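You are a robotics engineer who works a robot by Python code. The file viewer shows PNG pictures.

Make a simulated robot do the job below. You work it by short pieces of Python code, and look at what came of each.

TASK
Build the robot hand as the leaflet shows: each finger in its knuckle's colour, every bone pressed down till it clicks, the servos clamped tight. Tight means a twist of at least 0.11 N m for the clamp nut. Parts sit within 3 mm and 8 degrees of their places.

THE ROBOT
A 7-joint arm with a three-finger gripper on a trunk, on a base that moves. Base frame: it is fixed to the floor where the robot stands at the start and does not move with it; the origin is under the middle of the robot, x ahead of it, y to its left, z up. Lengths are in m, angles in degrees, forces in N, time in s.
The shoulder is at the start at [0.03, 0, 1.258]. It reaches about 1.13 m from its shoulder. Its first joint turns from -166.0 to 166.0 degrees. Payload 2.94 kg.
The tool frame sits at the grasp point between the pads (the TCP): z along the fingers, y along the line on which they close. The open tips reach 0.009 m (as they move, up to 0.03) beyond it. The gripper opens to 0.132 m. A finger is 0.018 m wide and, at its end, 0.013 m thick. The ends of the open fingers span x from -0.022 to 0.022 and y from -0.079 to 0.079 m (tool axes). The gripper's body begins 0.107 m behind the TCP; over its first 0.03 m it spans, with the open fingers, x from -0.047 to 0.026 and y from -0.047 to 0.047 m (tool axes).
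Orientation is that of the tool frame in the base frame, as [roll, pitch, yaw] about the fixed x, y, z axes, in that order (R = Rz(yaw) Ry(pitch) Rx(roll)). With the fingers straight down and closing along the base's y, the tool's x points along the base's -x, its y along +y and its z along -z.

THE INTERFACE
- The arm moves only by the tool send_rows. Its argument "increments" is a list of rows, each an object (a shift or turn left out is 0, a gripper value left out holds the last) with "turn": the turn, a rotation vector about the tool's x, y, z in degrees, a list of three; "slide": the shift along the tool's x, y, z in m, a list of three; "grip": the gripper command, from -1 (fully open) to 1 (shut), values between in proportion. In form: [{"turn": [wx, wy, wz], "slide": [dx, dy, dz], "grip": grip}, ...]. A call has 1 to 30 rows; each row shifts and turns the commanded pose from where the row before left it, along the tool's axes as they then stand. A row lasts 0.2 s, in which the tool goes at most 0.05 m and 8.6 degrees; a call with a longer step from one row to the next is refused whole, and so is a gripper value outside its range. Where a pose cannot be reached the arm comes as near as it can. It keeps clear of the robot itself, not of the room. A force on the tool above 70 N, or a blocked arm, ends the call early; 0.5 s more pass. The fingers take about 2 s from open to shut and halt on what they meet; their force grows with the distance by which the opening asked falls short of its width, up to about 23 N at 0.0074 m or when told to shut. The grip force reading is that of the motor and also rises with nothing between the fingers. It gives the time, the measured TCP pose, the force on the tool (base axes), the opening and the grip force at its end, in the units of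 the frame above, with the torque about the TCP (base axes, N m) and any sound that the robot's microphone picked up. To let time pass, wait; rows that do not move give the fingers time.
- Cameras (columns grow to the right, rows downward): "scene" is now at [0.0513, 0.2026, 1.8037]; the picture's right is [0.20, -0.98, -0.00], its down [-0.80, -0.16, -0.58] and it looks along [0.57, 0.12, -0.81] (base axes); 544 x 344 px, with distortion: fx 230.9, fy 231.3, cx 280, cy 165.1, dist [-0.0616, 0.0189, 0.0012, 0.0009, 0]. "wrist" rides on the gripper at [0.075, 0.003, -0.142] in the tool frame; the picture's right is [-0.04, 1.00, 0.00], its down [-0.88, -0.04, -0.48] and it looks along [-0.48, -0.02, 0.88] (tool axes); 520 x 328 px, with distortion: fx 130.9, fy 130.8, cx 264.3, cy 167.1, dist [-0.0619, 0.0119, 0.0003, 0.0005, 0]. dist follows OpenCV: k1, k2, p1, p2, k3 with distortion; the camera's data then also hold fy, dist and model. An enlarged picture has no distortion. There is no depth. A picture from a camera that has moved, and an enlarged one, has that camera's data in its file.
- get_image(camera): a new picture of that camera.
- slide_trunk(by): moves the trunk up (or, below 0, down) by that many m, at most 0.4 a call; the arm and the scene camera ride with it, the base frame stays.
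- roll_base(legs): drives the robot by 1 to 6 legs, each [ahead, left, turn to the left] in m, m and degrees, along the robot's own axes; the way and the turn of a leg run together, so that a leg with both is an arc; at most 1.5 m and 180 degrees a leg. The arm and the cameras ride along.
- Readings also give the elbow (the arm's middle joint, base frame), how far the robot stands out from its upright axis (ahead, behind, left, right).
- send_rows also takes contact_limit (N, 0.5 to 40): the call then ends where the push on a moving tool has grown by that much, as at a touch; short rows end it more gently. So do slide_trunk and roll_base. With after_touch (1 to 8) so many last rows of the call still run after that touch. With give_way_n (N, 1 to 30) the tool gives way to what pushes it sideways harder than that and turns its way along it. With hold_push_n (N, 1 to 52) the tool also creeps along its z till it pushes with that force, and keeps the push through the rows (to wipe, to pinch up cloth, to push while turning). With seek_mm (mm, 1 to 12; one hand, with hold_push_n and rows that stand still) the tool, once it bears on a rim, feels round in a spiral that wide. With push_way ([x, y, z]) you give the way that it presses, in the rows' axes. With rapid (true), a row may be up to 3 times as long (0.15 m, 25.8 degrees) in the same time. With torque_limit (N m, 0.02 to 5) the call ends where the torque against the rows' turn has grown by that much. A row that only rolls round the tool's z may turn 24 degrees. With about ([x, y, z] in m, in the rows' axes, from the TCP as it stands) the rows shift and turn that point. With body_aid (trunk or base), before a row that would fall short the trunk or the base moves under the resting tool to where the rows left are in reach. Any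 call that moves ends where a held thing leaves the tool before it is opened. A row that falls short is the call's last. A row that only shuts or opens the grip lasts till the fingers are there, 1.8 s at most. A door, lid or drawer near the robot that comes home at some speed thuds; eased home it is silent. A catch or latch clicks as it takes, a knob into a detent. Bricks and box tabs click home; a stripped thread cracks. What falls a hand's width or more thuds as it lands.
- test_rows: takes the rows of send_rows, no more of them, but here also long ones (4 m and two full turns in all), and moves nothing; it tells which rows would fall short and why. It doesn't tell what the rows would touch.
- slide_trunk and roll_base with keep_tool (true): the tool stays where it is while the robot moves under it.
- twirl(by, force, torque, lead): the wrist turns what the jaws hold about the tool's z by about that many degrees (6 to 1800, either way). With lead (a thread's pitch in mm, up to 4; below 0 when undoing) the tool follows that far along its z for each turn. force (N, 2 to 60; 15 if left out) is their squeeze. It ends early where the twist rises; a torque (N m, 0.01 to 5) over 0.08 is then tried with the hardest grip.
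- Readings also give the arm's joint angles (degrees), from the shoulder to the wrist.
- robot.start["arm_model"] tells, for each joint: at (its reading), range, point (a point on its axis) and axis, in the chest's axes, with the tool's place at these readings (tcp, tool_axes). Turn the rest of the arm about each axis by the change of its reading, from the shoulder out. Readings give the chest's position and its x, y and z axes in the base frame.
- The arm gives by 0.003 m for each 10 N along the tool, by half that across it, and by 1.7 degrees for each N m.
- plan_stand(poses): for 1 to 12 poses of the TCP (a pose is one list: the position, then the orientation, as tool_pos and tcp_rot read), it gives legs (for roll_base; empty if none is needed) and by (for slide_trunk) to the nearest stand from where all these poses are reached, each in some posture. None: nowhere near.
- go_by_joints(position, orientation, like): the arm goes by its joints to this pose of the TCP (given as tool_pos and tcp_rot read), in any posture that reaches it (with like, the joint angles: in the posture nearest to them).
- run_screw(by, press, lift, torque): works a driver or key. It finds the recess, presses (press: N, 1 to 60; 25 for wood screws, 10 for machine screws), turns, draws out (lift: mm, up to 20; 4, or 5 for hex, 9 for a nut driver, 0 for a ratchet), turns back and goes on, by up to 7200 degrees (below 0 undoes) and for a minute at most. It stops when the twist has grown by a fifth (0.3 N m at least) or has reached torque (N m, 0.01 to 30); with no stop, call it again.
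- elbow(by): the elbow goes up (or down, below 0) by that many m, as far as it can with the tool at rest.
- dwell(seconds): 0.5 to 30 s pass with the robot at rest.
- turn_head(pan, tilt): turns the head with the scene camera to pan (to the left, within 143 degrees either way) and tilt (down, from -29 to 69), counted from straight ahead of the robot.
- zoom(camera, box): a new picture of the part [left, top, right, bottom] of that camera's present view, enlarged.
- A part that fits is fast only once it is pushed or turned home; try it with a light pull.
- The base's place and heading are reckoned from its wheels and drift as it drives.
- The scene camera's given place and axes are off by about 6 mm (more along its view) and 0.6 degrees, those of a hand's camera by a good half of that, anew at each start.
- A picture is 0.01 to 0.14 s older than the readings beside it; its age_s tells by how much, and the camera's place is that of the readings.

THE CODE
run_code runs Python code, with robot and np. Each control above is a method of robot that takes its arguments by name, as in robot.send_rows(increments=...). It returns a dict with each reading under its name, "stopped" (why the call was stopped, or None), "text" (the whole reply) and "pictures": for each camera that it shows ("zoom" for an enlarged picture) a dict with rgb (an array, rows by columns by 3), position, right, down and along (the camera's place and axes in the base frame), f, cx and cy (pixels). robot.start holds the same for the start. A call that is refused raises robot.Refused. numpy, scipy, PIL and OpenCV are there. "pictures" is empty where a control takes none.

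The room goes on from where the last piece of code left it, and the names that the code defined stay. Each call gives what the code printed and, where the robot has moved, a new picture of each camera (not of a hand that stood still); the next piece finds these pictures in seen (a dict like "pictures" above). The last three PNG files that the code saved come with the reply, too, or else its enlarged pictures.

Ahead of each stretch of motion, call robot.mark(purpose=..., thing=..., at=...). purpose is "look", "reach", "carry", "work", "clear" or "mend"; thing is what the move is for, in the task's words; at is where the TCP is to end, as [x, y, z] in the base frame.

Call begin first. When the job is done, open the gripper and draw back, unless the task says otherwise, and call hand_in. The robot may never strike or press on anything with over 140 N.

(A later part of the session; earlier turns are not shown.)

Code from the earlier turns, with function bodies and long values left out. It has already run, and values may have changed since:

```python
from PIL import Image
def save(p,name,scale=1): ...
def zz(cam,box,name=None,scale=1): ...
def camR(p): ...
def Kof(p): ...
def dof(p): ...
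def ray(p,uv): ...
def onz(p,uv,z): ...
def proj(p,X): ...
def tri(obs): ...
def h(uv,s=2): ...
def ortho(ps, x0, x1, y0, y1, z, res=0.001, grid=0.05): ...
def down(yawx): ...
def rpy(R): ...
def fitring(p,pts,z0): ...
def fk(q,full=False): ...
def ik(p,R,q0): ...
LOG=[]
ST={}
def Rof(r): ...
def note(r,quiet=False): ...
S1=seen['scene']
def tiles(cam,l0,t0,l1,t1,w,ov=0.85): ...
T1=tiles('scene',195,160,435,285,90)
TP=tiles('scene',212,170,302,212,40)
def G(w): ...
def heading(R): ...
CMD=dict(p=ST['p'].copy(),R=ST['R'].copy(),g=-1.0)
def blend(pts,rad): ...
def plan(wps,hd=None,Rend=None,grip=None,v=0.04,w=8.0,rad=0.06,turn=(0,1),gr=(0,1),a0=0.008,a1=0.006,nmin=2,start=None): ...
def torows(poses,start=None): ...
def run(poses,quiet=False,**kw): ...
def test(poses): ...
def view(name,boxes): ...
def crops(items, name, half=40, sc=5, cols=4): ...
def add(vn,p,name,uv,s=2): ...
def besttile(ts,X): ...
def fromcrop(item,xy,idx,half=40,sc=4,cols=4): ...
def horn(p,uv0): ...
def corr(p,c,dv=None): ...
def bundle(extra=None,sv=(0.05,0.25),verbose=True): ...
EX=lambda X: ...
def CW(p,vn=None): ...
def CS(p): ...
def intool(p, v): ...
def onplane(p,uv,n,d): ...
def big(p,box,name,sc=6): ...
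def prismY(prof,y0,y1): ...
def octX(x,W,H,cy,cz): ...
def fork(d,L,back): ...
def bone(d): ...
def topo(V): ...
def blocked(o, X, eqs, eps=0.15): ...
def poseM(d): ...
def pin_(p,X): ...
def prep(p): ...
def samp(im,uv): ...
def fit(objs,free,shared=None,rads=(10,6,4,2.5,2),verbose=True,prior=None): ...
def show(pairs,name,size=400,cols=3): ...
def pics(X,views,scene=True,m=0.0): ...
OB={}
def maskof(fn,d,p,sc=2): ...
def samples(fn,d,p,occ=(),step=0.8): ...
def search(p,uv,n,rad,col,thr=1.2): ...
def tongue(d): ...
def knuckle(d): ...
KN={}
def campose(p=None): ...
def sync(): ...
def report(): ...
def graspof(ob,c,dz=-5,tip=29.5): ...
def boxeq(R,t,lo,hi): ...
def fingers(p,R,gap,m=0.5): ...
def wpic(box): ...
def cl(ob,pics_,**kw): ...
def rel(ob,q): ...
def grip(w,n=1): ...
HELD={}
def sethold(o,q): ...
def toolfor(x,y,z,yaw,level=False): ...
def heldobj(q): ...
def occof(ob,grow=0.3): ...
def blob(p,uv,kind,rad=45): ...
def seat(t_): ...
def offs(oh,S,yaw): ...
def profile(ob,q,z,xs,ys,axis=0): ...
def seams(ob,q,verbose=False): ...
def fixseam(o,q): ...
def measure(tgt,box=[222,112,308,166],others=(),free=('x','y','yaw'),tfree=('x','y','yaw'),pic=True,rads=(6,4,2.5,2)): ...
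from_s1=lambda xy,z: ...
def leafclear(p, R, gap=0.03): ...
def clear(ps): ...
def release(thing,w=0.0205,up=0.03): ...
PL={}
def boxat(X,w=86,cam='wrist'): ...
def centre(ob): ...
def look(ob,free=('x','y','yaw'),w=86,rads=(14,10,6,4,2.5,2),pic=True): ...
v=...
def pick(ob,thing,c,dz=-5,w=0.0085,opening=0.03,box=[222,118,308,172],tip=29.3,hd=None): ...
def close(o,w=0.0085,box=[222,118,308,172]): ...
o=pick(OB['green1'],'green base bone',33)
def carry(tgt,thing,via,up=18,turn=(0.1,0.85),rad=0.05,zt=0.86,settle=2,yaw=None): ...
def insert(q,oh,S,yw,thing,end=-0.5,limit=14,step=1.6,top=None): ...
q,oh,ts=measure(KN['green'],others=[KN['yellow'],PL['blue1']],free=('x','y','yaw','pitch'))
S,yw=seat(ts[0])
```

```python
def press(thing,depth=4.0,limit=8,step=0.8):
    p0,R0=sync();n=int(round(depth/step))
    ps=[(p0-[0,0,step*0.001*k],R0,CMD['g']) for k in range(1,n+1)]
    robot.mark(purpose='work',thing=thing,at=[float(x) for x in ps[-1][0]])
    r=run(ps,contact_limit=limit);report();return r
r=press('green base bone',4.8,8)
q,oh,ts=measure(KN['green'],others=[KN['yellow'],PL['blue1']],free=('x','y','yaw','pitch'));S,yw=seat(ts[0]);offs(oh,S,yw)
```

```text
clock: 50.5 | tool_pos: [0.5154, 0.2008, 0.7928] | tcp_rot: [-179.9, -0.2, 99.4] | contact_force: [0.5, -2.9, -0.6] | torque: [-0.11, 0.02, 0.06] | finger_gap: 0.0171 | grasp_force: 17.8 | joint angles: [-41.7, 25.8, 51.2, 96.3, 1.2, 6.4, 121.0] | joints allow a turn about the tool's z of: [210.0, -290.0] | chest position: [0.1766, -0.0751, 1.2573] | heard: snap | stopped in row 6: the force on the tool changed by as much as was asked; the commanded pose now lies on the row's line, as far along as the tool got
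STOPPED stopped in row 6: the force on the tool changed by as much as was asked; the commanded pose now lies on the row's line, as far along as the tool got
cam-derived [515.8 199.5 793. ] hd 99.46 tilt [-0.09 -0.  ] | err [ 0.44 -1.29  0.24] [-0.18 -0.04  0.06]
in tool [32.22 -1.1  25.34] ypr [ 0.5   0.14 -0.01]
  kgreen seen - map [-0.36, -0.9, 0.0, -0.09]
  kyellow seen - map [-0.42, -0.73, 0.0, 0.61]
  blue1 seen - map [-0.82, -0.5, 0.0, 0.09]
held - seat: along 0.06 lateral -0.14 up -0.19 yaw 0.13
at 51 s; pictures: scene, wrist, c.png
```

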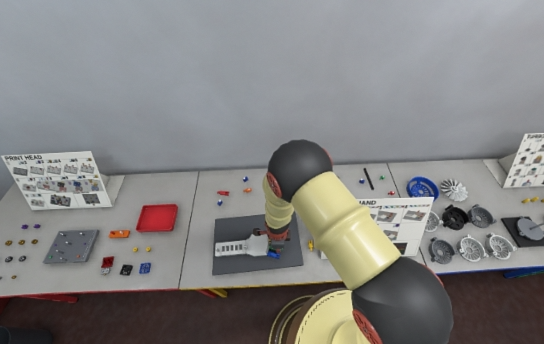

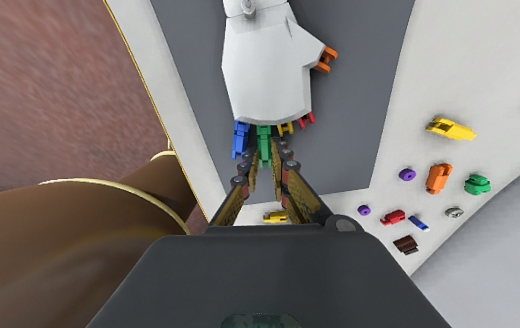

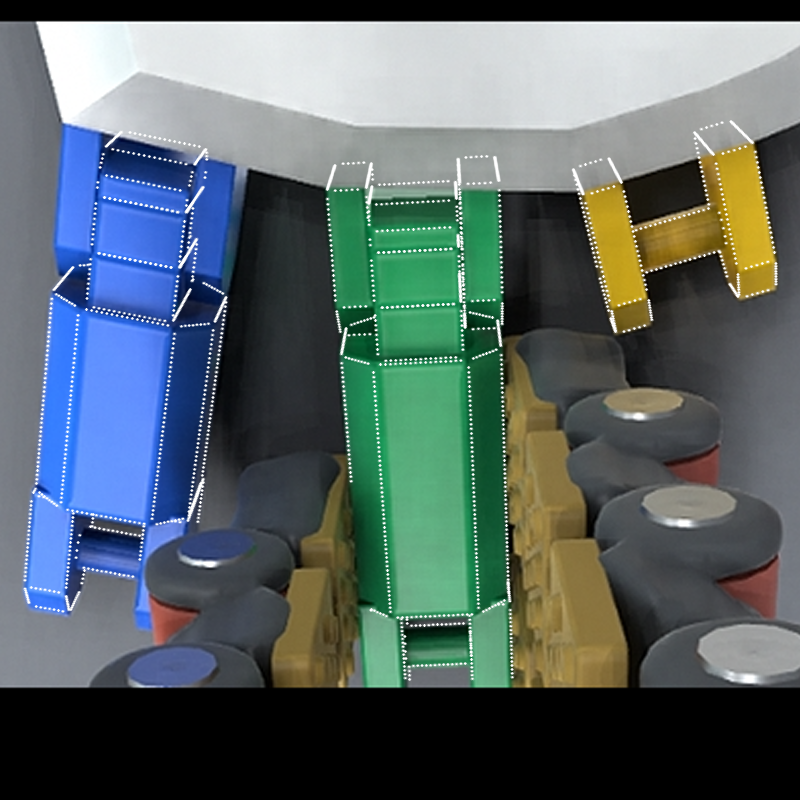

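```python
PL['green1']=cl(OB['green1'],[],x=KN['green']['d']['x'],y=KN['green']['d']['y'],z=767.9,yaw=-80.1)
r=release('green base bone',w=0.0205)
def goto(ob,thing,c,via=(),hover=0.04,zt=0.86,turn=(0.06,0.9),rad=0.05,opening=0.03,dz=-5,tip=29.3,go=True):
    pg,hg=graspof(ob,c,dz,tip);p0,_=sync();ph=pg+[0,0,hover]
    if hg<30:hg+=360
    ps=plan([[p0[0],p0[1],zt]]+list(via)+[[ph[0],ph[1],zt],ph],hd=hg,grip=G(opening),turn=turn,gr=(0.15,0.6),rad=rad,w=8.3,a1=0.005)
    test(ps)
    if clear(ps)<0.025 or not go: print('not run');return
    robot.mark(purpose='reach',thing=thing,at=[float(x) for x in pg])
    r=run(ps,quiet=True);report();return r
r=goto(OB['yellow1'],'yellow base bone',35)
o,q=look(OB['yellow1'],pic=False);OB['yellow1']=o
v=view('w7',[boxat((820,185,756)),boxat((765,187,756)),boxat((860,320,756)),boxat((905,180,756)),boxat((805,85,756)),boxat((770,410,756))])
o=pick(OB['yellow1'],'yellow base bone',35)
```

```text
clock: 52.7 | tool_pos: [0.5161, 0.2007, 0.8222] | tcp_rot: [-179.9, -0.2, 99.4] | contact_force: [-1.2, 0.5, 0.0] | torque: [0.01, 0.01, 0.01] | finger_gap: 0.0204 | grasp_force: 0.0 | joint angles: [-41.5, 22.0, 49.9, 99.0, 1.0, 8.8, 121.2] | joints allow a turn about the tool's z of: [50.0, -290.0] | chest position: [0.1765, -0.0748, 1.2574]
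err mm [ 0.3  1.2 -0.8] deg [ 0.18  0.04 -0.06]
38 rows; ['every row is in reach']
leaflet clearance 0.085 at row 20 of 38
err mm [-1.2 -2.1 -1.2] deg [0.15 0.28 0.17]
cam-derived [766.  265.7 819.3] hd 350.88 tilt [-0.21 -0.02] | err [-1.41 -2.28 -0.86] [-0.02  0.21 -0.05]
n 381 of 580 med 0.22 inl 0.93
yellow1 {'x': 801.61, 'y': 261.92, 'z': 755.88, 'yaw': 170.7, 'L': 48.93}
cam in tool [ 0.0738  0.0029 -0.1417] [0.0064 0.0768 0.2705]
leaflet clearance 0.180 at row 0 of 6
err mm [-0.5  0.2  0. ] deg [ 0.07 -0.21 -0.3 ]
n 359 of 568 med 0.41 inl 0.89
yellow1 {'x': 802.46, 'y': 262.0, 'z': 755.88, 'yaw': 170.8, 'L': 48.93}
before closing [35.52 -0.48 24.92]
clock: 64.1 | tool_pos: [0.7657, 0.2689, 0.7801] | tcp_rot: [-180.0, -0.2, -9.6] | contact_force: [0.2, -0.3, -0.4] | mean force: [0.26, -0.14, -0.24] | torque: [-0.03, -0.03, 0.02] | finger_gap: 0.0168 | grasp_force: 19.1 | joint angles: [-31.6, 50.7, 33.4, 63.7, -0.1, 31.7, -138.9] | joints allow a turn about the tool's z of: [310.0, -30.0] | chest position: [0.1791, -0.0734, 1.256]
n 364 of 532 med 0.35 inl 0.91
yellow1 {'x': 802.77, 'y': 262.65, 'z': 755.88, 'yaw': 170.58, 'L': 48.93}
in tool [34.97 -0.84 25.2 ] ypr [ 0.03 -0.1   0.01]
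at 64 s; pictures: scene, wrist, c.png
```

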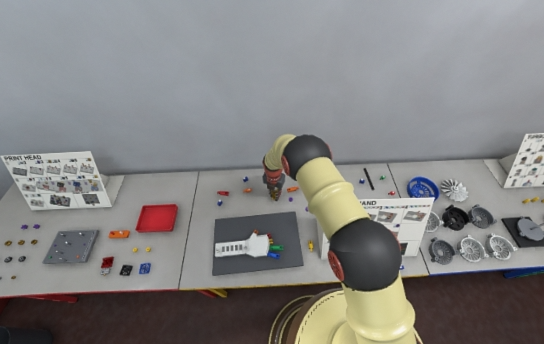

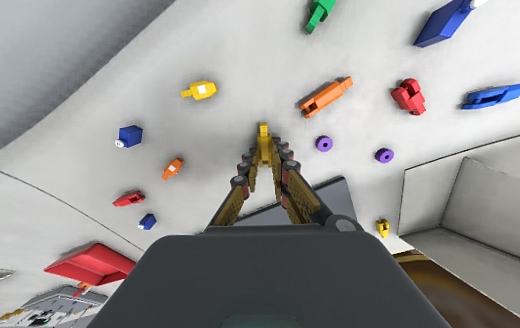

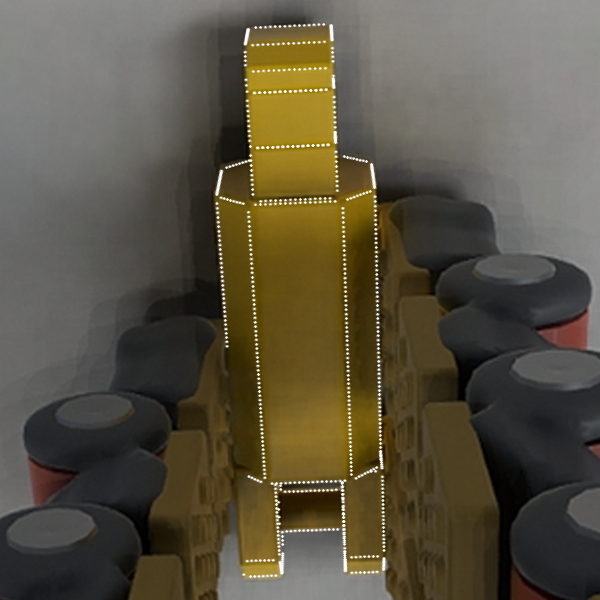

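```python
r=carry(KN['yellow'],'yellow base bone',[],turn=(0.07,0.9),zt=0.85)
q,oh,ts=measure(KN['yellow'],others=[KN['red'],PL['green1']]);S,yw=seat(ts[0]);offs(oh,S,yw)
```

```text
39 rows; ['every row is in reach']
leaflet clearance 0.092 at row 16 of 39
STOPPED stopped in row 8: the held thing left the tool; the commanded pose is now the measured one
cam-derived [753.6 263.3 840.5] hd 323.87 tilt [0.26 0.16] | err [ 0.92 -1.99  0.42] [ 0.03  0.08 -0.03]
seams unclear 0.5499999999999767 4.699999999999983
in tool [36.13 -1.43 25.21] ypr [ 1.21 -0.11  0.01]
  kyellow seen - map [0.0, 0.0, 0.0, 0.0]
  kred seen - map [0.0, 0.0, 0.0, 0.0]
  green1 seen - map [0.0, 0.0, 0.0, 0.0]
held - seat: along 90.71 lateral 229.86 up 47.49 yaw -147.86
at 66 s; pictures: scene, wrist, c.png
```

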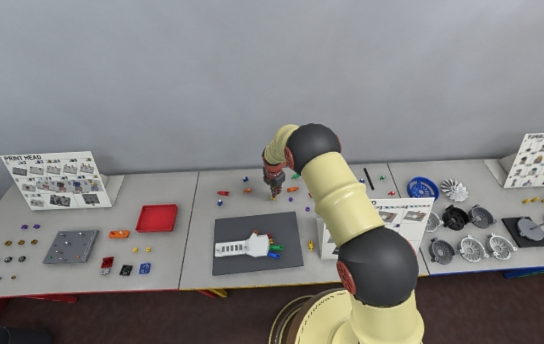

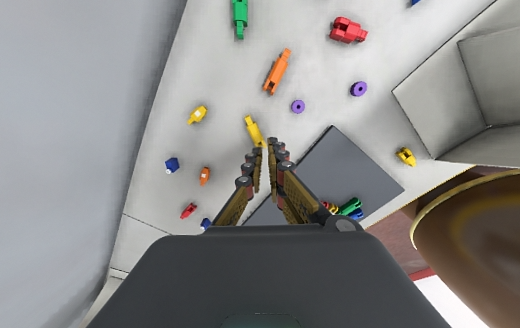

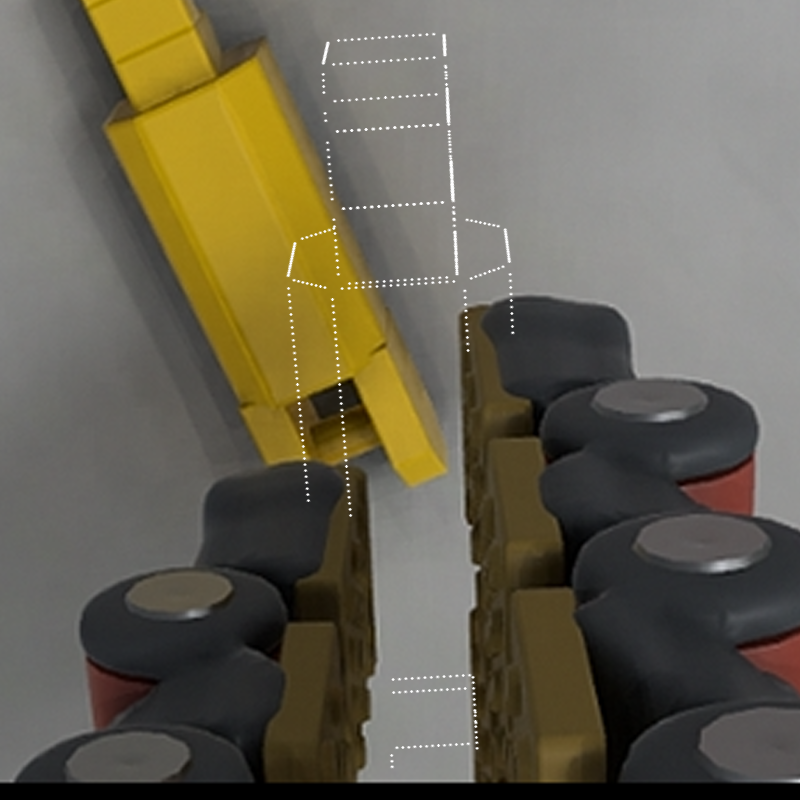

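```python
print(ST['r']['text'])
qc=o['pics'][0];save(qc,'z1.png',2)
o2=cl(o,[qc],pitch=0,roll=0);fit([o2],['x','y','z','yaw'],rads=(3,2.5,2));print(rel(o2,qc)[0])
fit([o2],['x','y','z','yaw','pitch','roll'],rads=(3,2.5,2));print(rel(o2,qc)[0])
oy,q=look(cl(OB['yellow1'],[]),('x','y','yaw'),rads=(25,18,12,8,5,3,2))
zz('wrist',[232,125,297,166],'z2.png',2)
for l in LOG[-5:]:print(l['clock'],l['tool_pos'],l['finger_gap'],l['grasp_force'],l['contact_force'])
```

```text
clock: 66.1
tool_pos: [0.7527, 0.2653, 0.8401]
tcp_rot: [-179.7, -0.2, -36.1]
contact_force: [-0.4, 0.2, -0.5]
torque: [-0.02, 0.0, 0.0]
finger_gap: 0.0079
grasp_force: 0.0
joint angles: [-31.9, 42.0, 34.4, 70.2, 0.1, 32.7, -112.1]
elbow: [0.5246, 0.1174, 1.4352]
joints allow a turn about the tool's z of: [280.0, -60.0]
trunk travel left (down, up): [-0.321, 0.219]
robot x, y, heading: [0.1689, -0.0797, 0.1]
stands out: [0.661, 0.302, 0.405, 0.27]
chest position: [0.1792, -0.0732, 1.2559]
chest axes: [[1.0, 0.0005, -0.0057], [-0.0005, 1.0, -0.0041], [0.0057, 0.0041, 1.0]]
head pan, tilt: [11.5, 54.0]
stopped in row 8: the held thing left the tool; the commanded pose is now the measured one
n 361 of 530 med 0.36 inl 0.91
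yellow1 {'x': 802.92, 'y': 262.62, 'z': 756.44, 'yaw': 170.57, 'L': 48.93, 'pitch': 0, 'roll': 0}
[35.456  -0.8338 24.6451]
n 351 of 531 med 0.32 inl 0.88
yellow1 {'x': 803.11, 'y': 262.56, 'z': 757.03, 'yaw': 170.55, 'L': 48.93, 'pitch': 0.55, 'roll': 0.08}
[35.6455 -0.8144 24.0603]
n 369 of 665 med 0.24 inl 0.93
yellow1 {'x': 800.62, 'y': 262.17, 'z': 755.88, 'yaw': 164.96, 'L': 48.93}
57.2 [0.641, 0.2332, 0.8589] 0.0275 0.0 [0.2, -0.3, 0.3]
61.4 [0.7662, 0.2658, 0.819] 0.0293 0.0 [-0.4, -0.1, 0.3]
62.9 [0.7666, 0.2678, 0.7802] 0.0293 0.1 [-1.0, -0.2, 0.1]
64.1 [0.7657, 0.2689, 0.7801] 0.0168 19.1 [0.2, -0.3, -0.4]
66.1 [0.7527, 0.2653, 0.8401] 0.0079 0.0 [-0.4, 0.2, -0.5]
at 66 s; pictures: z1.png, c.png, z2.png
```

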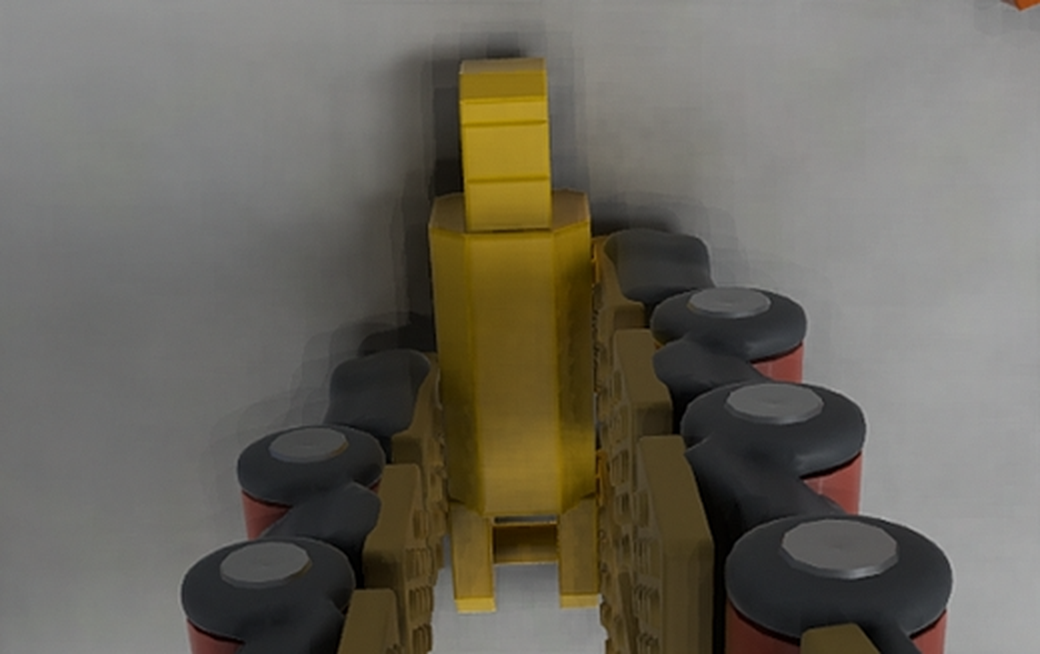

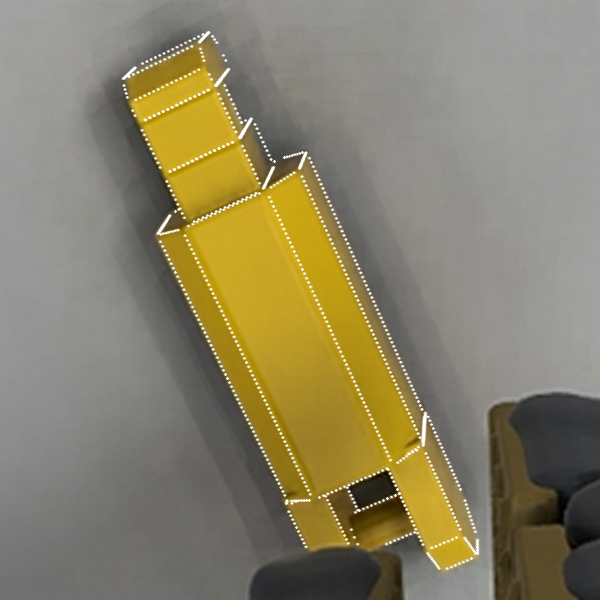

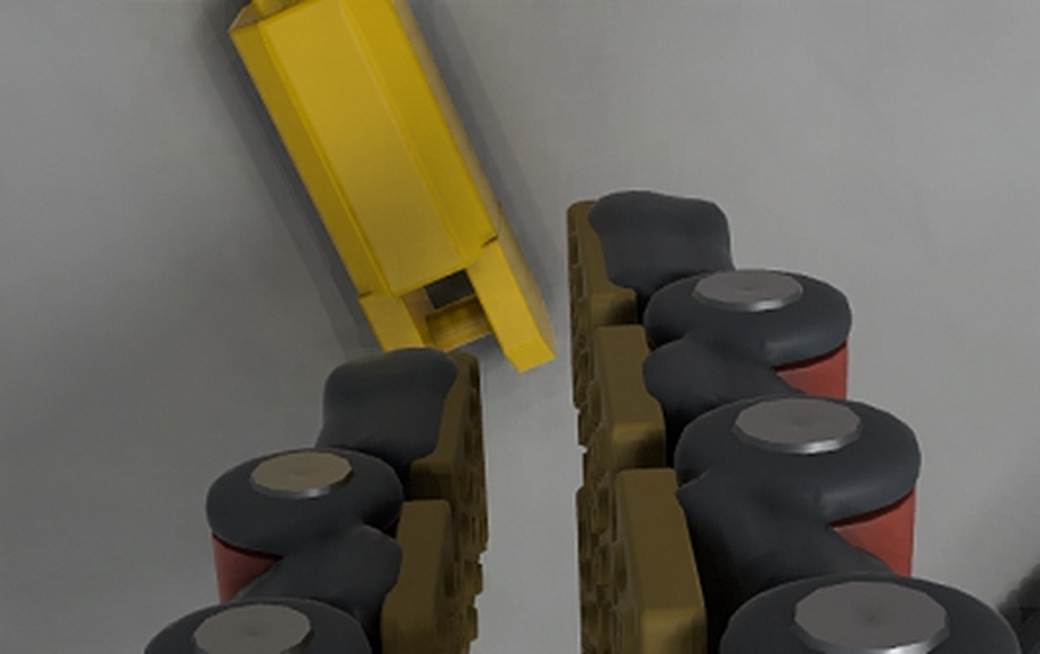

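```python
qq=intool(zz('wrist',[232,125,297,166]),None)
print('tip at gap 8:',onplane(qq,h((568,203)),(1,0,0),0.022),onplane(qq,h((478,354)),(1,0,0),0.009))
qq=intool(zz('wrist',[222,118,308,172]),None)
print('tip at gap 17:',onplane(qq,h((594,238)),(1,0,0),0.022))
OB['yellow1']=oy
def pick(ob,thing,c,dz=-7,w=0.0085,opening=0.03,box=[222,118,308,172],tip=29.3,purpose='reach',turn=(0,0.6)):
    pg,hg=graspof(ob,c,dz,tip);p0,_=sync()
    if hg<30:hg+=360
    ps=plan([pg+[0,0,min(0.035,0.75*(p0[2]-pg[2]))],pg],hd=hg,grip=G(opening),turn=turn,gr=(0,0.25),a1=0.003,rad=0.02)
    clear(ps)
    robot.mark(purpose=purpose,thing=thing,at=[float(x) for x in pg])
    r=run(ps,quiet=True)
    if r['stopped']:return
    q=wpic(box);o=cl(ob,[q]);fit([o],['x','y','yaw'],rads=(14,10,6,4,2.5,2));tl,Rl=rel(o,q);print('before closing',tl.round(2),'force',r['contact_force'])
    if abs(tl[1])>3.5 or abs(tl[0]-c)>2.5 or abs(tl[2]-(tip+dz))>2.5 or r['contact_force'][2]>3:
        print('NOT CLOSING');show([(o,q)],'c.png',size=600);return
    return close(o,w,box)
o=pick(oy,'yellow base bone',33,purpose='mend',turn=(0,0.45))
```

```text
tip at gap 8: [0.022  0.0035 0.0291] [ 0.009  -0.0049  0.0287]
tip at gap 17: [0.022  0.0084 0.0299]
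leaflet clearance 0.178 at row 0 of 10
err mm [-1.   0.7  1.8] deg [-0.17  0.15 -0.26]
n 358 of 564 med 0.34 inl 0.87
yellow1 {'x': 799.71, 'y': 262.44, 'z': 755.88, 'yaw': 165.02, 'L': 48.93}
before closing [33.14 -0.84 23.29] force [-1.5, 0.6, 2.7]
clock: 69.6 | tool_pos: [0.768, 0.2707, 0.7785] | tcp_rot: [179.8, 0.1, -14.8] | contact_force: [0.2, 0.4, 0.9] | mean force: [-0.65, 0.3, 1.69] | torque: [0.0, 0.0, 0.04] | finger_gap: 0.0174 | grasp_force: 19.1 | joint angles: [-31.7, 51.4, 33.0, 63.0, 0.0, 32.5, -133.5] | joints allow a turn about the tool's z of: [300.0, -40.0] | chest position: [0.179, -0.0734, 1.256]
n 362 of 524 med 0.33 inl 0.9
yellow1 {'x': 800.43, 'y': 262.83, 'z': 755.88, 'yaw': 165.24, 'L': 48.93}
in tool [32.01 -0.89 23.17] ypr [ 0.12  0.16 -0.29]
at 70 s; pictures: scene, wrist, c.png
```

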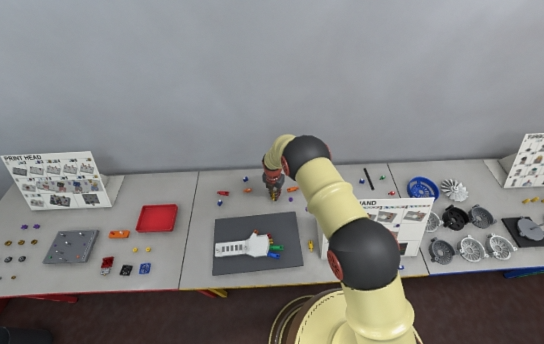

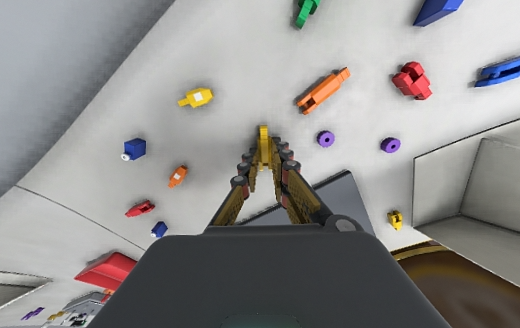

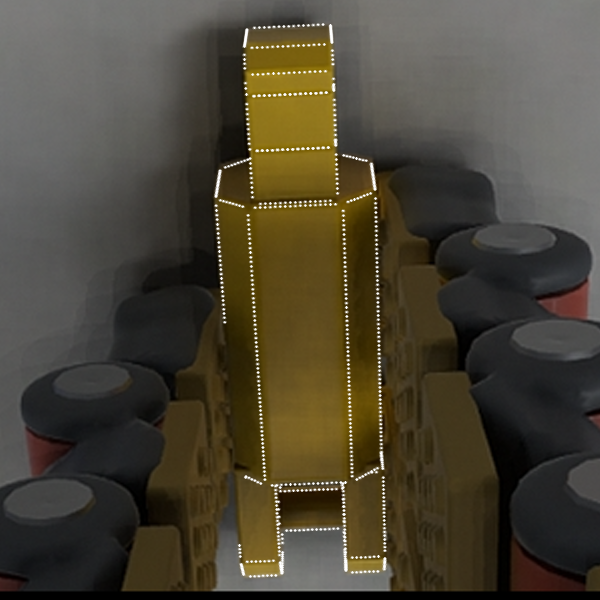

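```python
r=carry(KN['yellow'],'yellow base bone',[],turn=(0.08,0.9),zt=0.85,up=19)
if not r['stopped']:
    q,oh,ts=measure(KN['yellow'],others=[KN['red'],PL['green1']]);S,yw=seat(ts[0]);offs(oh,S,yw)
```

```text
39 rows; ['every row is in reach']
leaflet clearance 0.095 at row 16 of 39
clock: 78.0 | tool_pos: [0.5479, 0.209, 0.8081] | tcp_rot: [179.7, 0.1, 112.6] | contact_force: [-0.3, 0.1, -0.3] | mean force: [-0.13, 0.21, -0.23] | torque: [-0.01, 0.03, 0.05] | finger_gap: 0.0174 | grasp_force: 18.6 | joint angles: [-39.9, 25.7, 49.2, 94.2, -0.9, 10.4, 108.2] | joints allow a turn about the tool's z of: [60.0, -280.0] | chest position: [0.1771, -0.0739, 1.2575]
err mm [-2.1  1.  -2. ] deg [ 0.02 -0.32 -0.23]
cam-derived [547.9 209.5 809.1] hd 112.53 tilt [ 0.41 -0.06] | err [-2.09  1.51 -0.95] [-0.06 -0.41 -0.29]
in tool [32.   -0.97 23.17] ypr [ 0.03  0.15 -0.29]
  kyellow seen - map [-1.54, -0.09, 0.0, 0.03]
  kred seen - map [-1.54, 0.01, 0.0, 0.14]
  green1 seen - map [-1.54, -0.32, 0.0, -0.36]
held - seat: along -1.60 lateral 0.35 up 17.92 yaw -0.42
at 78 s; pictures: scene, wrist, c.png
```

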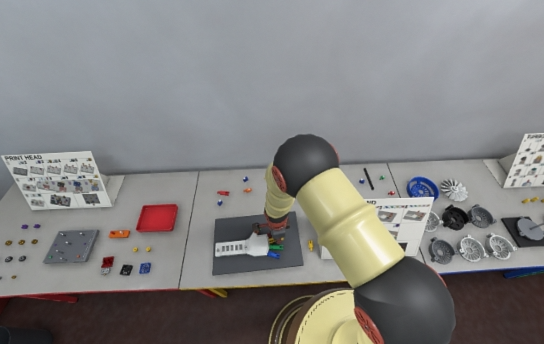

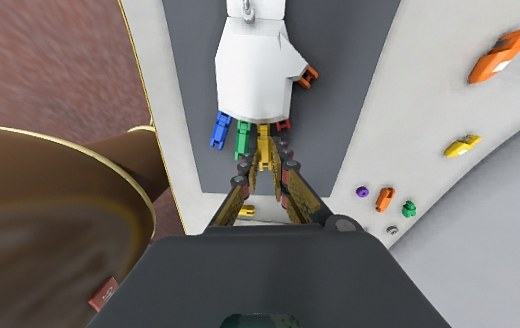

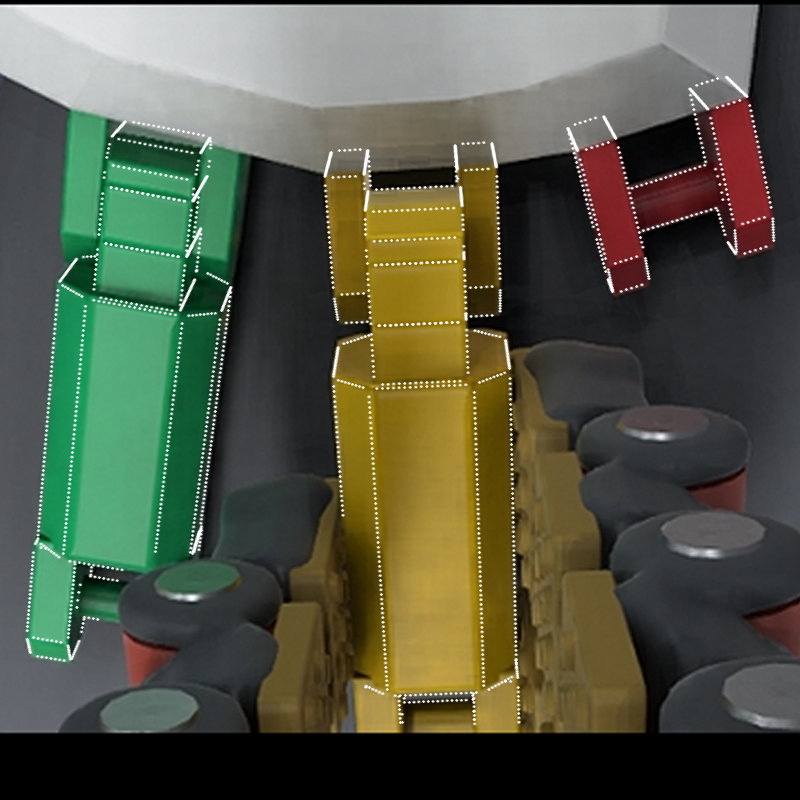

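```python
r=insert(q,oh,S,-67.05,'yellow base bone',end=-4.5,limit=8,step=1.5)
q,oh,ts=measure(KN['yellow'],others=[KN['red'],PL['green1']],free=('x','y','yaw','pitch'));S,yw=seat(ts[0]);offs(oh,S,yw)
```

```text
clock: 81.3 | tool_pos: [0.5492, 0.2079, 0.7913] | tcp_rot: [-179.9, 0.0, 113.1] | contact_force: [0.6, -2.9, -0.9] | torque: [-0.06, -0.06, -0.01] | finger_gap: 0.0174 | grasp_force: 18.5 | joint angles: [-39.6, 28.2, 49.4, 92.6, 0.4, 9.6, 106.1] | joints allow a turn about the tool's z of: [70.0, -270.0] | chest position: [0.1774, -0.0742, 1.2574] | heard: snap | stopped in row 14: the force on the tool changed by as much as was asked; the commanded pose now lies on the row's line, as far along as the tool got
STOPPED stopped in row 14: the force on the tool changed by as much as was asked; the commanded pose now lies on the row's line, as far along as the tool got
cam-derived [549.7 208.4 791.8] hd 113.14 tilt [-0.05  0.01] | err [0.47 0.46 0.52] [ 0.05 -0.04  0.04]
in tool [32.38 -1.08 23.17] ypr [ 0.18  2.15 -0.29]
  kyellow seen - map [-0.43, 0.1, 0.0, 0.24]
  kred seen - map [-0.44, 0.31, 0.0, 0.09]
  green1 seen - map [-0.56, -0.23, 0.0, -0.27]
held - seat: along -0.57 lateral -0.14 up 0.76 yaw 0.13
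at 81 s; pictures: scene, wrist, c.png
```

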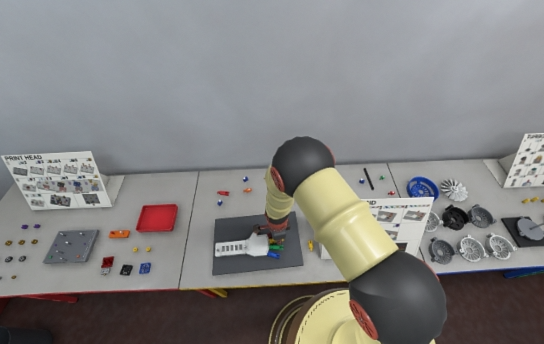

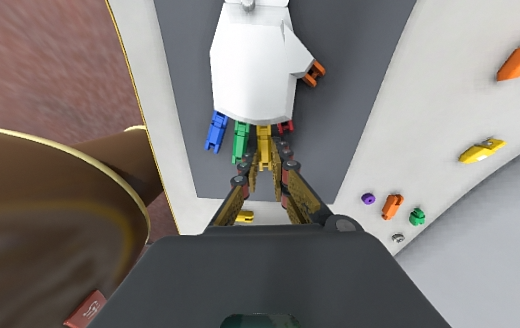

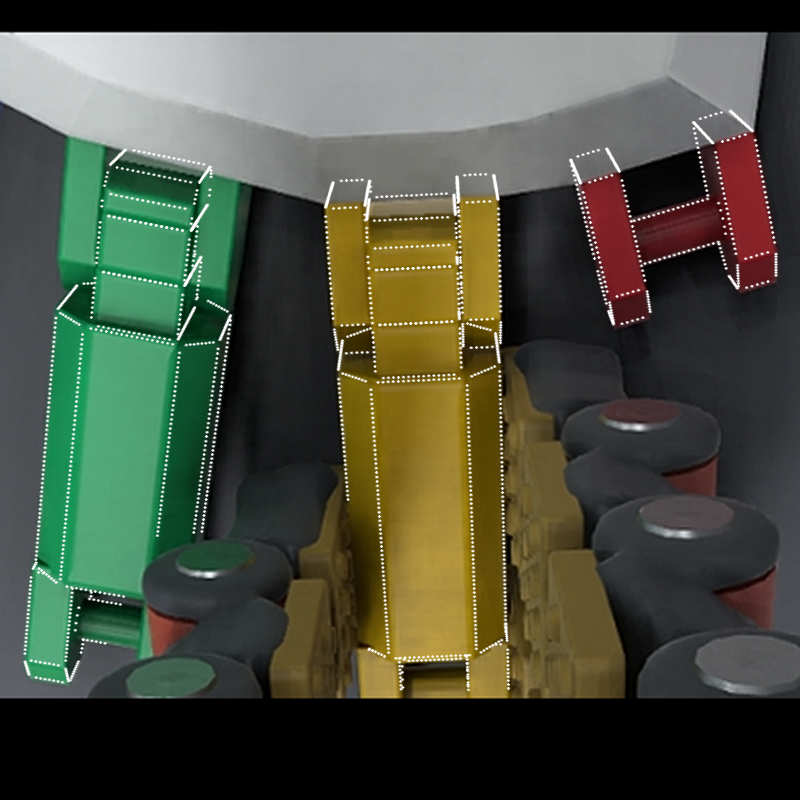

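```python
PL['yellow1']=cl(OB['yellow1'],[],x=KN['yellow']['d']['x'],y=KN['yellow']['d']['y'],z=767.9,yaw=-67.05)
r=release('yellow base bone',w=0.0205)
oo=ortho([CS(S1)]+[CS(p) for p in T1+TP],0.64,0.96,0.04,0.58,0.762,res=0.0004,grid=0.02);Image.fromarray(oo).save('o.png')
OB['red1']=dict(name='red1',fn=bone,col='red',d=dict(x=727,y=547,z=756,yaw=-87,L=45),pics=pics((728,525,756),[]))
fit([OB['red1']],['x','y','yaw','L'],rads=(14,10,6,4,2.5,2))
OB['orange1']=dict(name='orange1',fn=bone,col='orange',d=dict(x=830,y=165,z=756,yaw=115,L=48),pics=pics((820,185,756),['w7']))
fit([OB['orange1']],['x','y','yaw','L'],rads=(14,10,6,4,2.5,2))
show([(ob,p) for ob in(OB['red1'],OB['orange1']) for p in ob['pics']],'c.png',size=450)
```

```text
clock: 82.9 | tool_pos: [0.5485, 0.2082, 0.8208] | tcp_rot: [-179.9, 0.0, 113.1] | contact_force: [0.0, 0.1, -0.7] | torque: [0.0, 0.0, 0.04] | finger_gap: 0.0204 | grasp_force: 0.0 | joint angles: [-39.6, 24.5, 48.4, 95.2, 0.4, 11.8, 106.2] | joints allow a turn about the tool's z of: [60.0, -270.0] | chest position: [0.177, -0.0741, 1.2575]
err mm [-1.2 -0.2 -1. ] deg [-0.05  0.04 -0.04]
n 566 of 652 med 0.19 inl 0.86
red1 {'x': 731.58, 'y': 554.26, 'z': 756, 'yaw': -85.24, 'L': 45.01}
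n 997 of 1301 med 0.28 inl 0.89
orange1 {'x': 832.32, 'y': 164.95, 'z': 756, 'yaw': 113.38, 'L': 45.45}
at 83 s; pictures: scene, wrist, o.png, c.png
```

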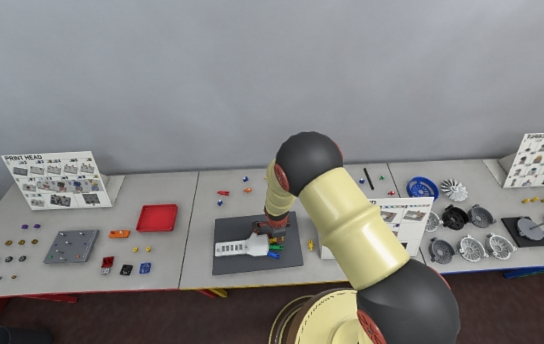

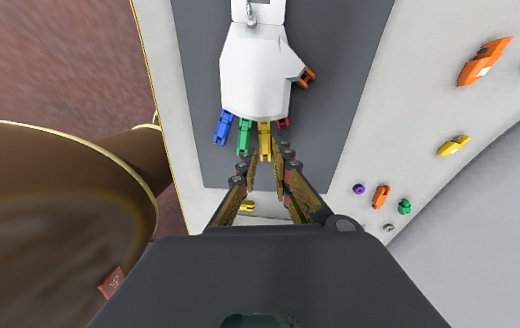

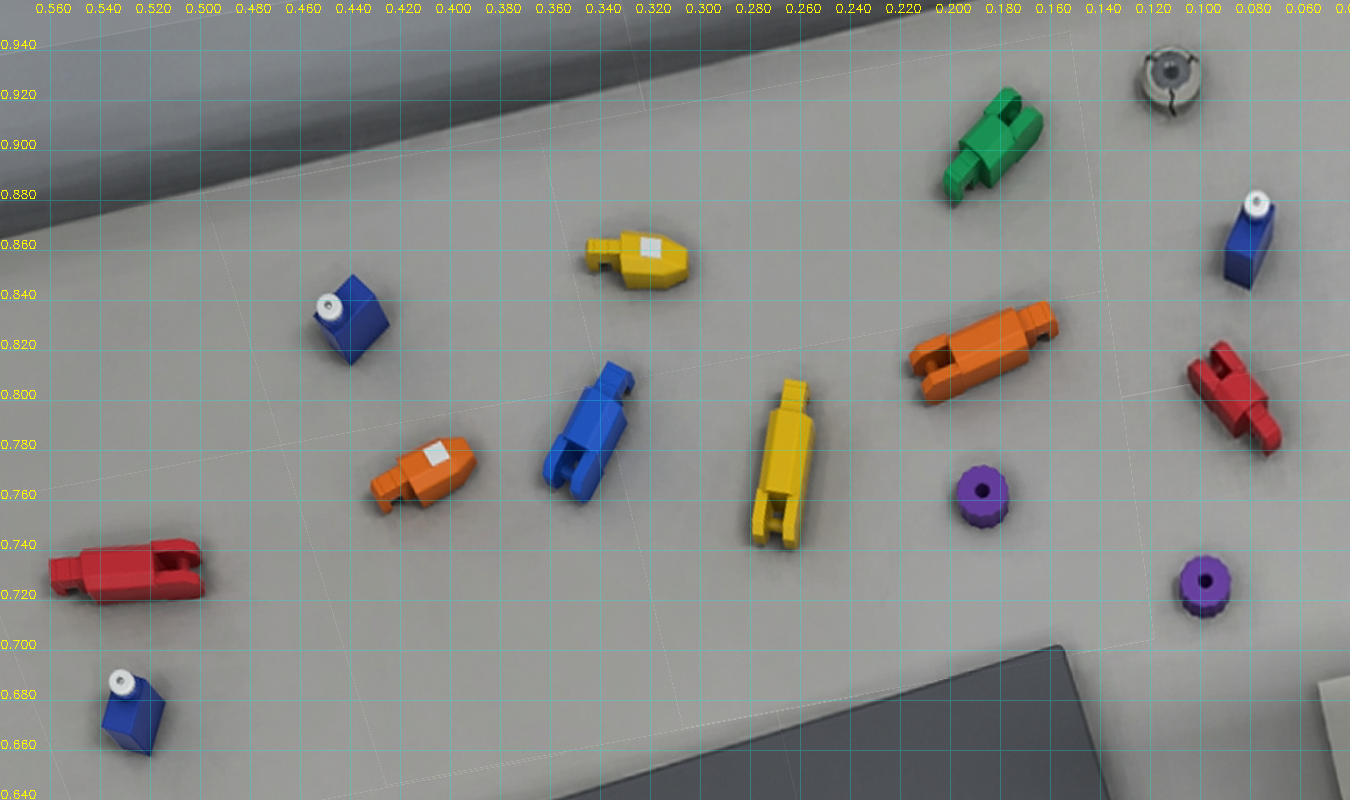

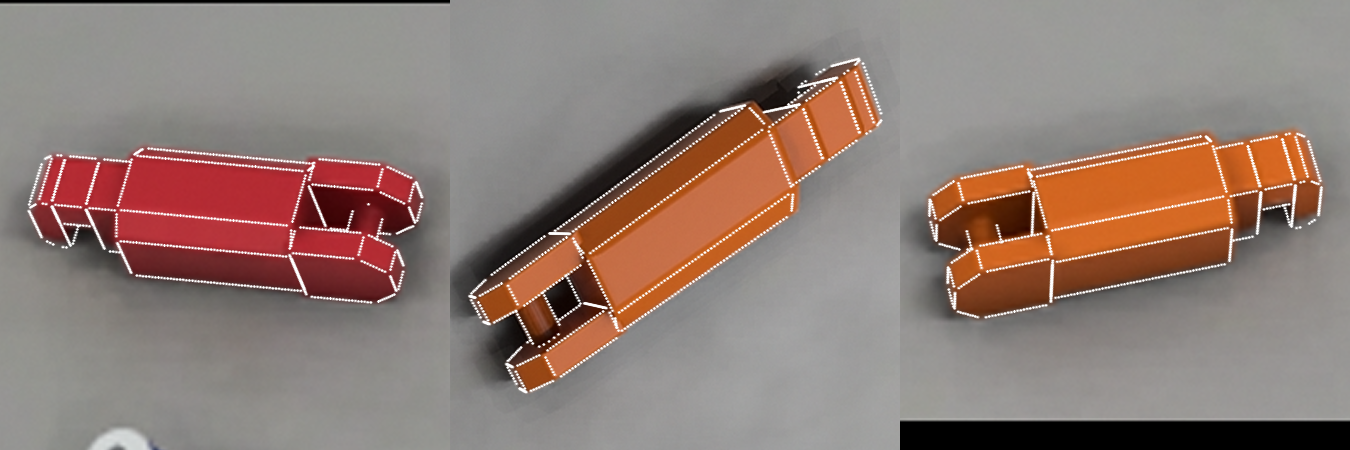

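```python
TIP=32.6
r=goto(OB['red1'],'red base bone',32,zt=0.85,dz=-8.3,tip=TIP)
o,q=look(OB['red1'],('x','y','yaw','L'),pic=False);OB['red1']=o
v=view('w8',[boxat((672,526,760)),boxat((830,440,760)),boxat((770,410,756)),boxat((455,450,790)),boxat((475,390,780)),boxat((485,335,790))])
o=pick(OB['red1'],'red base bone',32,dz=-8.3,tip=TIP)
```

```text
17 rows; ['every row is in reach']
leaflet clearance 0.123 at row 0 of 17
err mm [-0.9 -0.7  0.6] deg [0.2  0.02 0.34]
cam-derived [734.2 521.6 821.6] hd 94.97 tilt [ 0.04 -0.  ] | err [-0.07 -0.79  1.26] [-0.   -0.04  0.22]
n 473 of 558 med 0.19 inl 0.94
red1 {'x': 730.68, 'y': 553.69, 'z': 756, 'yaw': -85.12, 'L': 45.03}
cam in tool [ 0.0746  0.0037 -0.1416] [ 0.1197 -0.2235  0.1766]
leaflet clearance 0.420 at row 0 of 7
err mm [-1.4  0.4 -1.1] deg [ 0.21 -0.08  0.22]
n 480 of 544 med 0.29 inl 0.96
red1 {'x': 730.62, 'y': 554.76, 'z': 756, 'yaw': -85.01, 'L': 45.03}
before closing [31.89 -0.5  24.22] force [0.1, 0.3, 1.8]
clock: 89.5 | tool_pos: [0.7317, 0.5219, 0.7794] | tcp_rot: [-179.9, 0.0, 94.9] | contact_force: [0.8, 0.7, 0.6] | mean force: [0.27, 0.14, 0.98] | torque: [-0.01, 0.02, 0.0] | finger_gap: 0.0172 | grasp_force: 19.1 | joint angles: [-48.5, 75.1, 15.5, 36.5, 0.1, 52.4, 133.7] | joints allow a turn about the tool's z of: [30.0, -300.0] | chest position: [0.1787, -0.0701, 1.2558]
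n 457 of 514 med 0.34 inl 0.9
red1 {'x': 730.44, 'y': 555.22, 'z': 756, 'yaw': -85.15, 'L': 45.03}
in tool [32.29 -0.87 22.99] ypr [0.04 0.05 0.01]
at 90 s; pictures: scene, wrist, c.png
```

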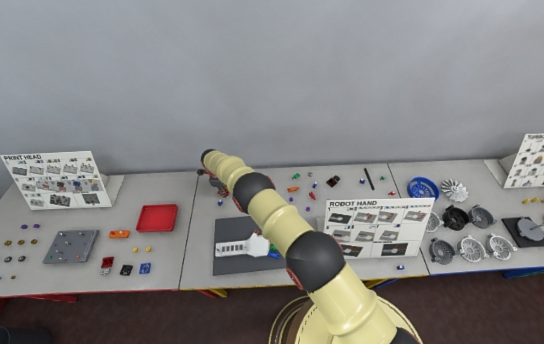

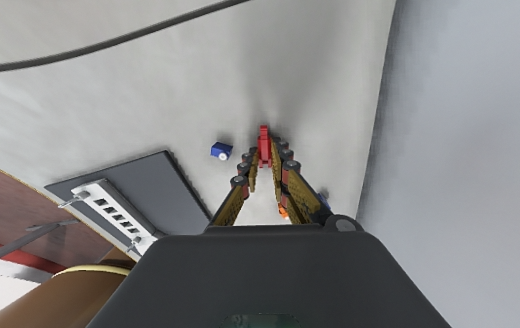

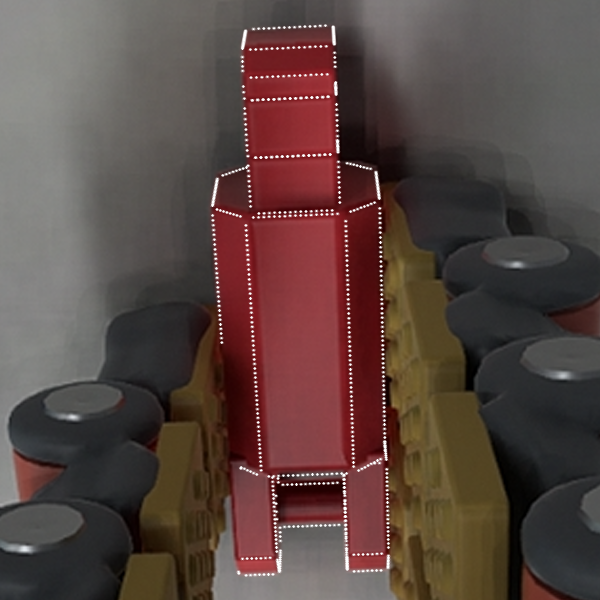

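```python
def place(tgt,thing,others,yaw,via=(),auto=True,**kw):
    r=carry(tgt,thing,via,yaw=yaw,**kw)
    if r is None or r['stopped']:return
    tl0=HELD['tl'].copy()
    q,oh,ts=measure(tgt,others=others);S,yw=seat(ts[0]);e=offs(oh,S,yw)
    dm=np.array([[a['d'][n]-b['d'][n] for n in'xy'] for a,b in zip(ts,[tgt]+list(others))])
    ok=np.linalg.norm(HELD['tl']-tl0)<0.8 and np.linalg.norm(e[:2])<4.5 and np.abs(dm-dm[0]).max()<0.7
    if not(ok and auto):print('holding for a check');return q,oh,ts
    r=insert(q,oh,S,yaw,thing,end=-5,limit=8,step=1.5)
    q,oh,ts=measure(tgt,others=others,free=('x','y','yaw','pitch'));S,yw=seat(ts[0]);offs(oh,S,yw)
    return q,oh,ts
res=place(KN['red'],'red base bone',[PL['yellow1']],-52.9,zt=0.85,up=19)
```

```text
20 rows; ['every row is in reach']
leaflet clearance 0.123 at row 17 of 20
clock: 93.6 | tool_pos: [0.5791, 0.2244, 0.8096] | tcp_rot: [-179.9, -0.6, 126.9] | contact_force: [0.3, -0.2, 0.0] | mean force: [0.16, 0.03, 0.03] | torque: [-0.01, 0.01, -0.01] | finger_gap: 0.0172 | grasp_force: 18.7 | joint angles: [-38.4, 28.6, 46.8, 90.0, 2.1, 14.4, 89.6] | joints allow a turn about the tool's z of: [80.0, -260.0] | chest position: [0.1768, -0.0736, 1.2569]
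err mm [-1.3 -1.2 -0.3] deg [ 0.42  0.44 -0.16]
cam-derived [580.7 223.7 809.5] hd 126.7 tilt [-0.35  0.28] | err [ 0.26 -1.89 -0.39] [ 0.28  0.35 -0.36]
in tool [32.36 -0.93 22.99] ypr [0.07 0.05 0.01]
  kred seen - map [-0.11, -0.44, 0.0, -0.08]
  yellow1 seen - map [-0.46, -0.05, 0.0, 0.19]
held - seat: along 1.13 lateral -0.48 up 18.86 yaw -0.27
clock: 97.1 | tool_pos: [0.5789, 0.2246, 0.7916] | tcp_rot: [179.8, -0.1, 127.4] | contact_force: [-0.4, -3.4, 0.0] | torque: [-0.1, -0.01, 0.05] | finger_gap: 0.0172 | grasp_force: 18.8 | joint angles: [-38.8, 30.9, 47.3, 88.4, 0.6, 13.0, 90.9] | joints allow a turn about the tool's z of: [80.0, -260.0] | chest position: [0.1769, -0.074, 1.2569] | heard: snap | stopped in row 15: the force on the tool changed by as much as was asked; the commanded pose now lies on the row's line, as far along as the tool got
STOPPED stopped in row 15: the force on the tool changed by as much as was asked; the commanded pose now lies on the row's line, as far along as the tool got
cam-derived [580.  226.9 791.3] hd 127.52 tilt [0.09 0.17] | err [ 1.14  2.35 -0.26] [-0.03  0.    0.12]
in tool [32.61 -1.07 22.99] ypr [0.34 1.45 0.01]
  kred seen - map [-0.55, 1.17, 0.0, -0.0]
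  yellow1 seen - map [-0.72, 0.97, 0.0, 0.52]
held - seat: along -0.38 lateral -0.12 up 0.49 yaw 0.74
at 97 s; pictures: scene, wrist, c.png
```

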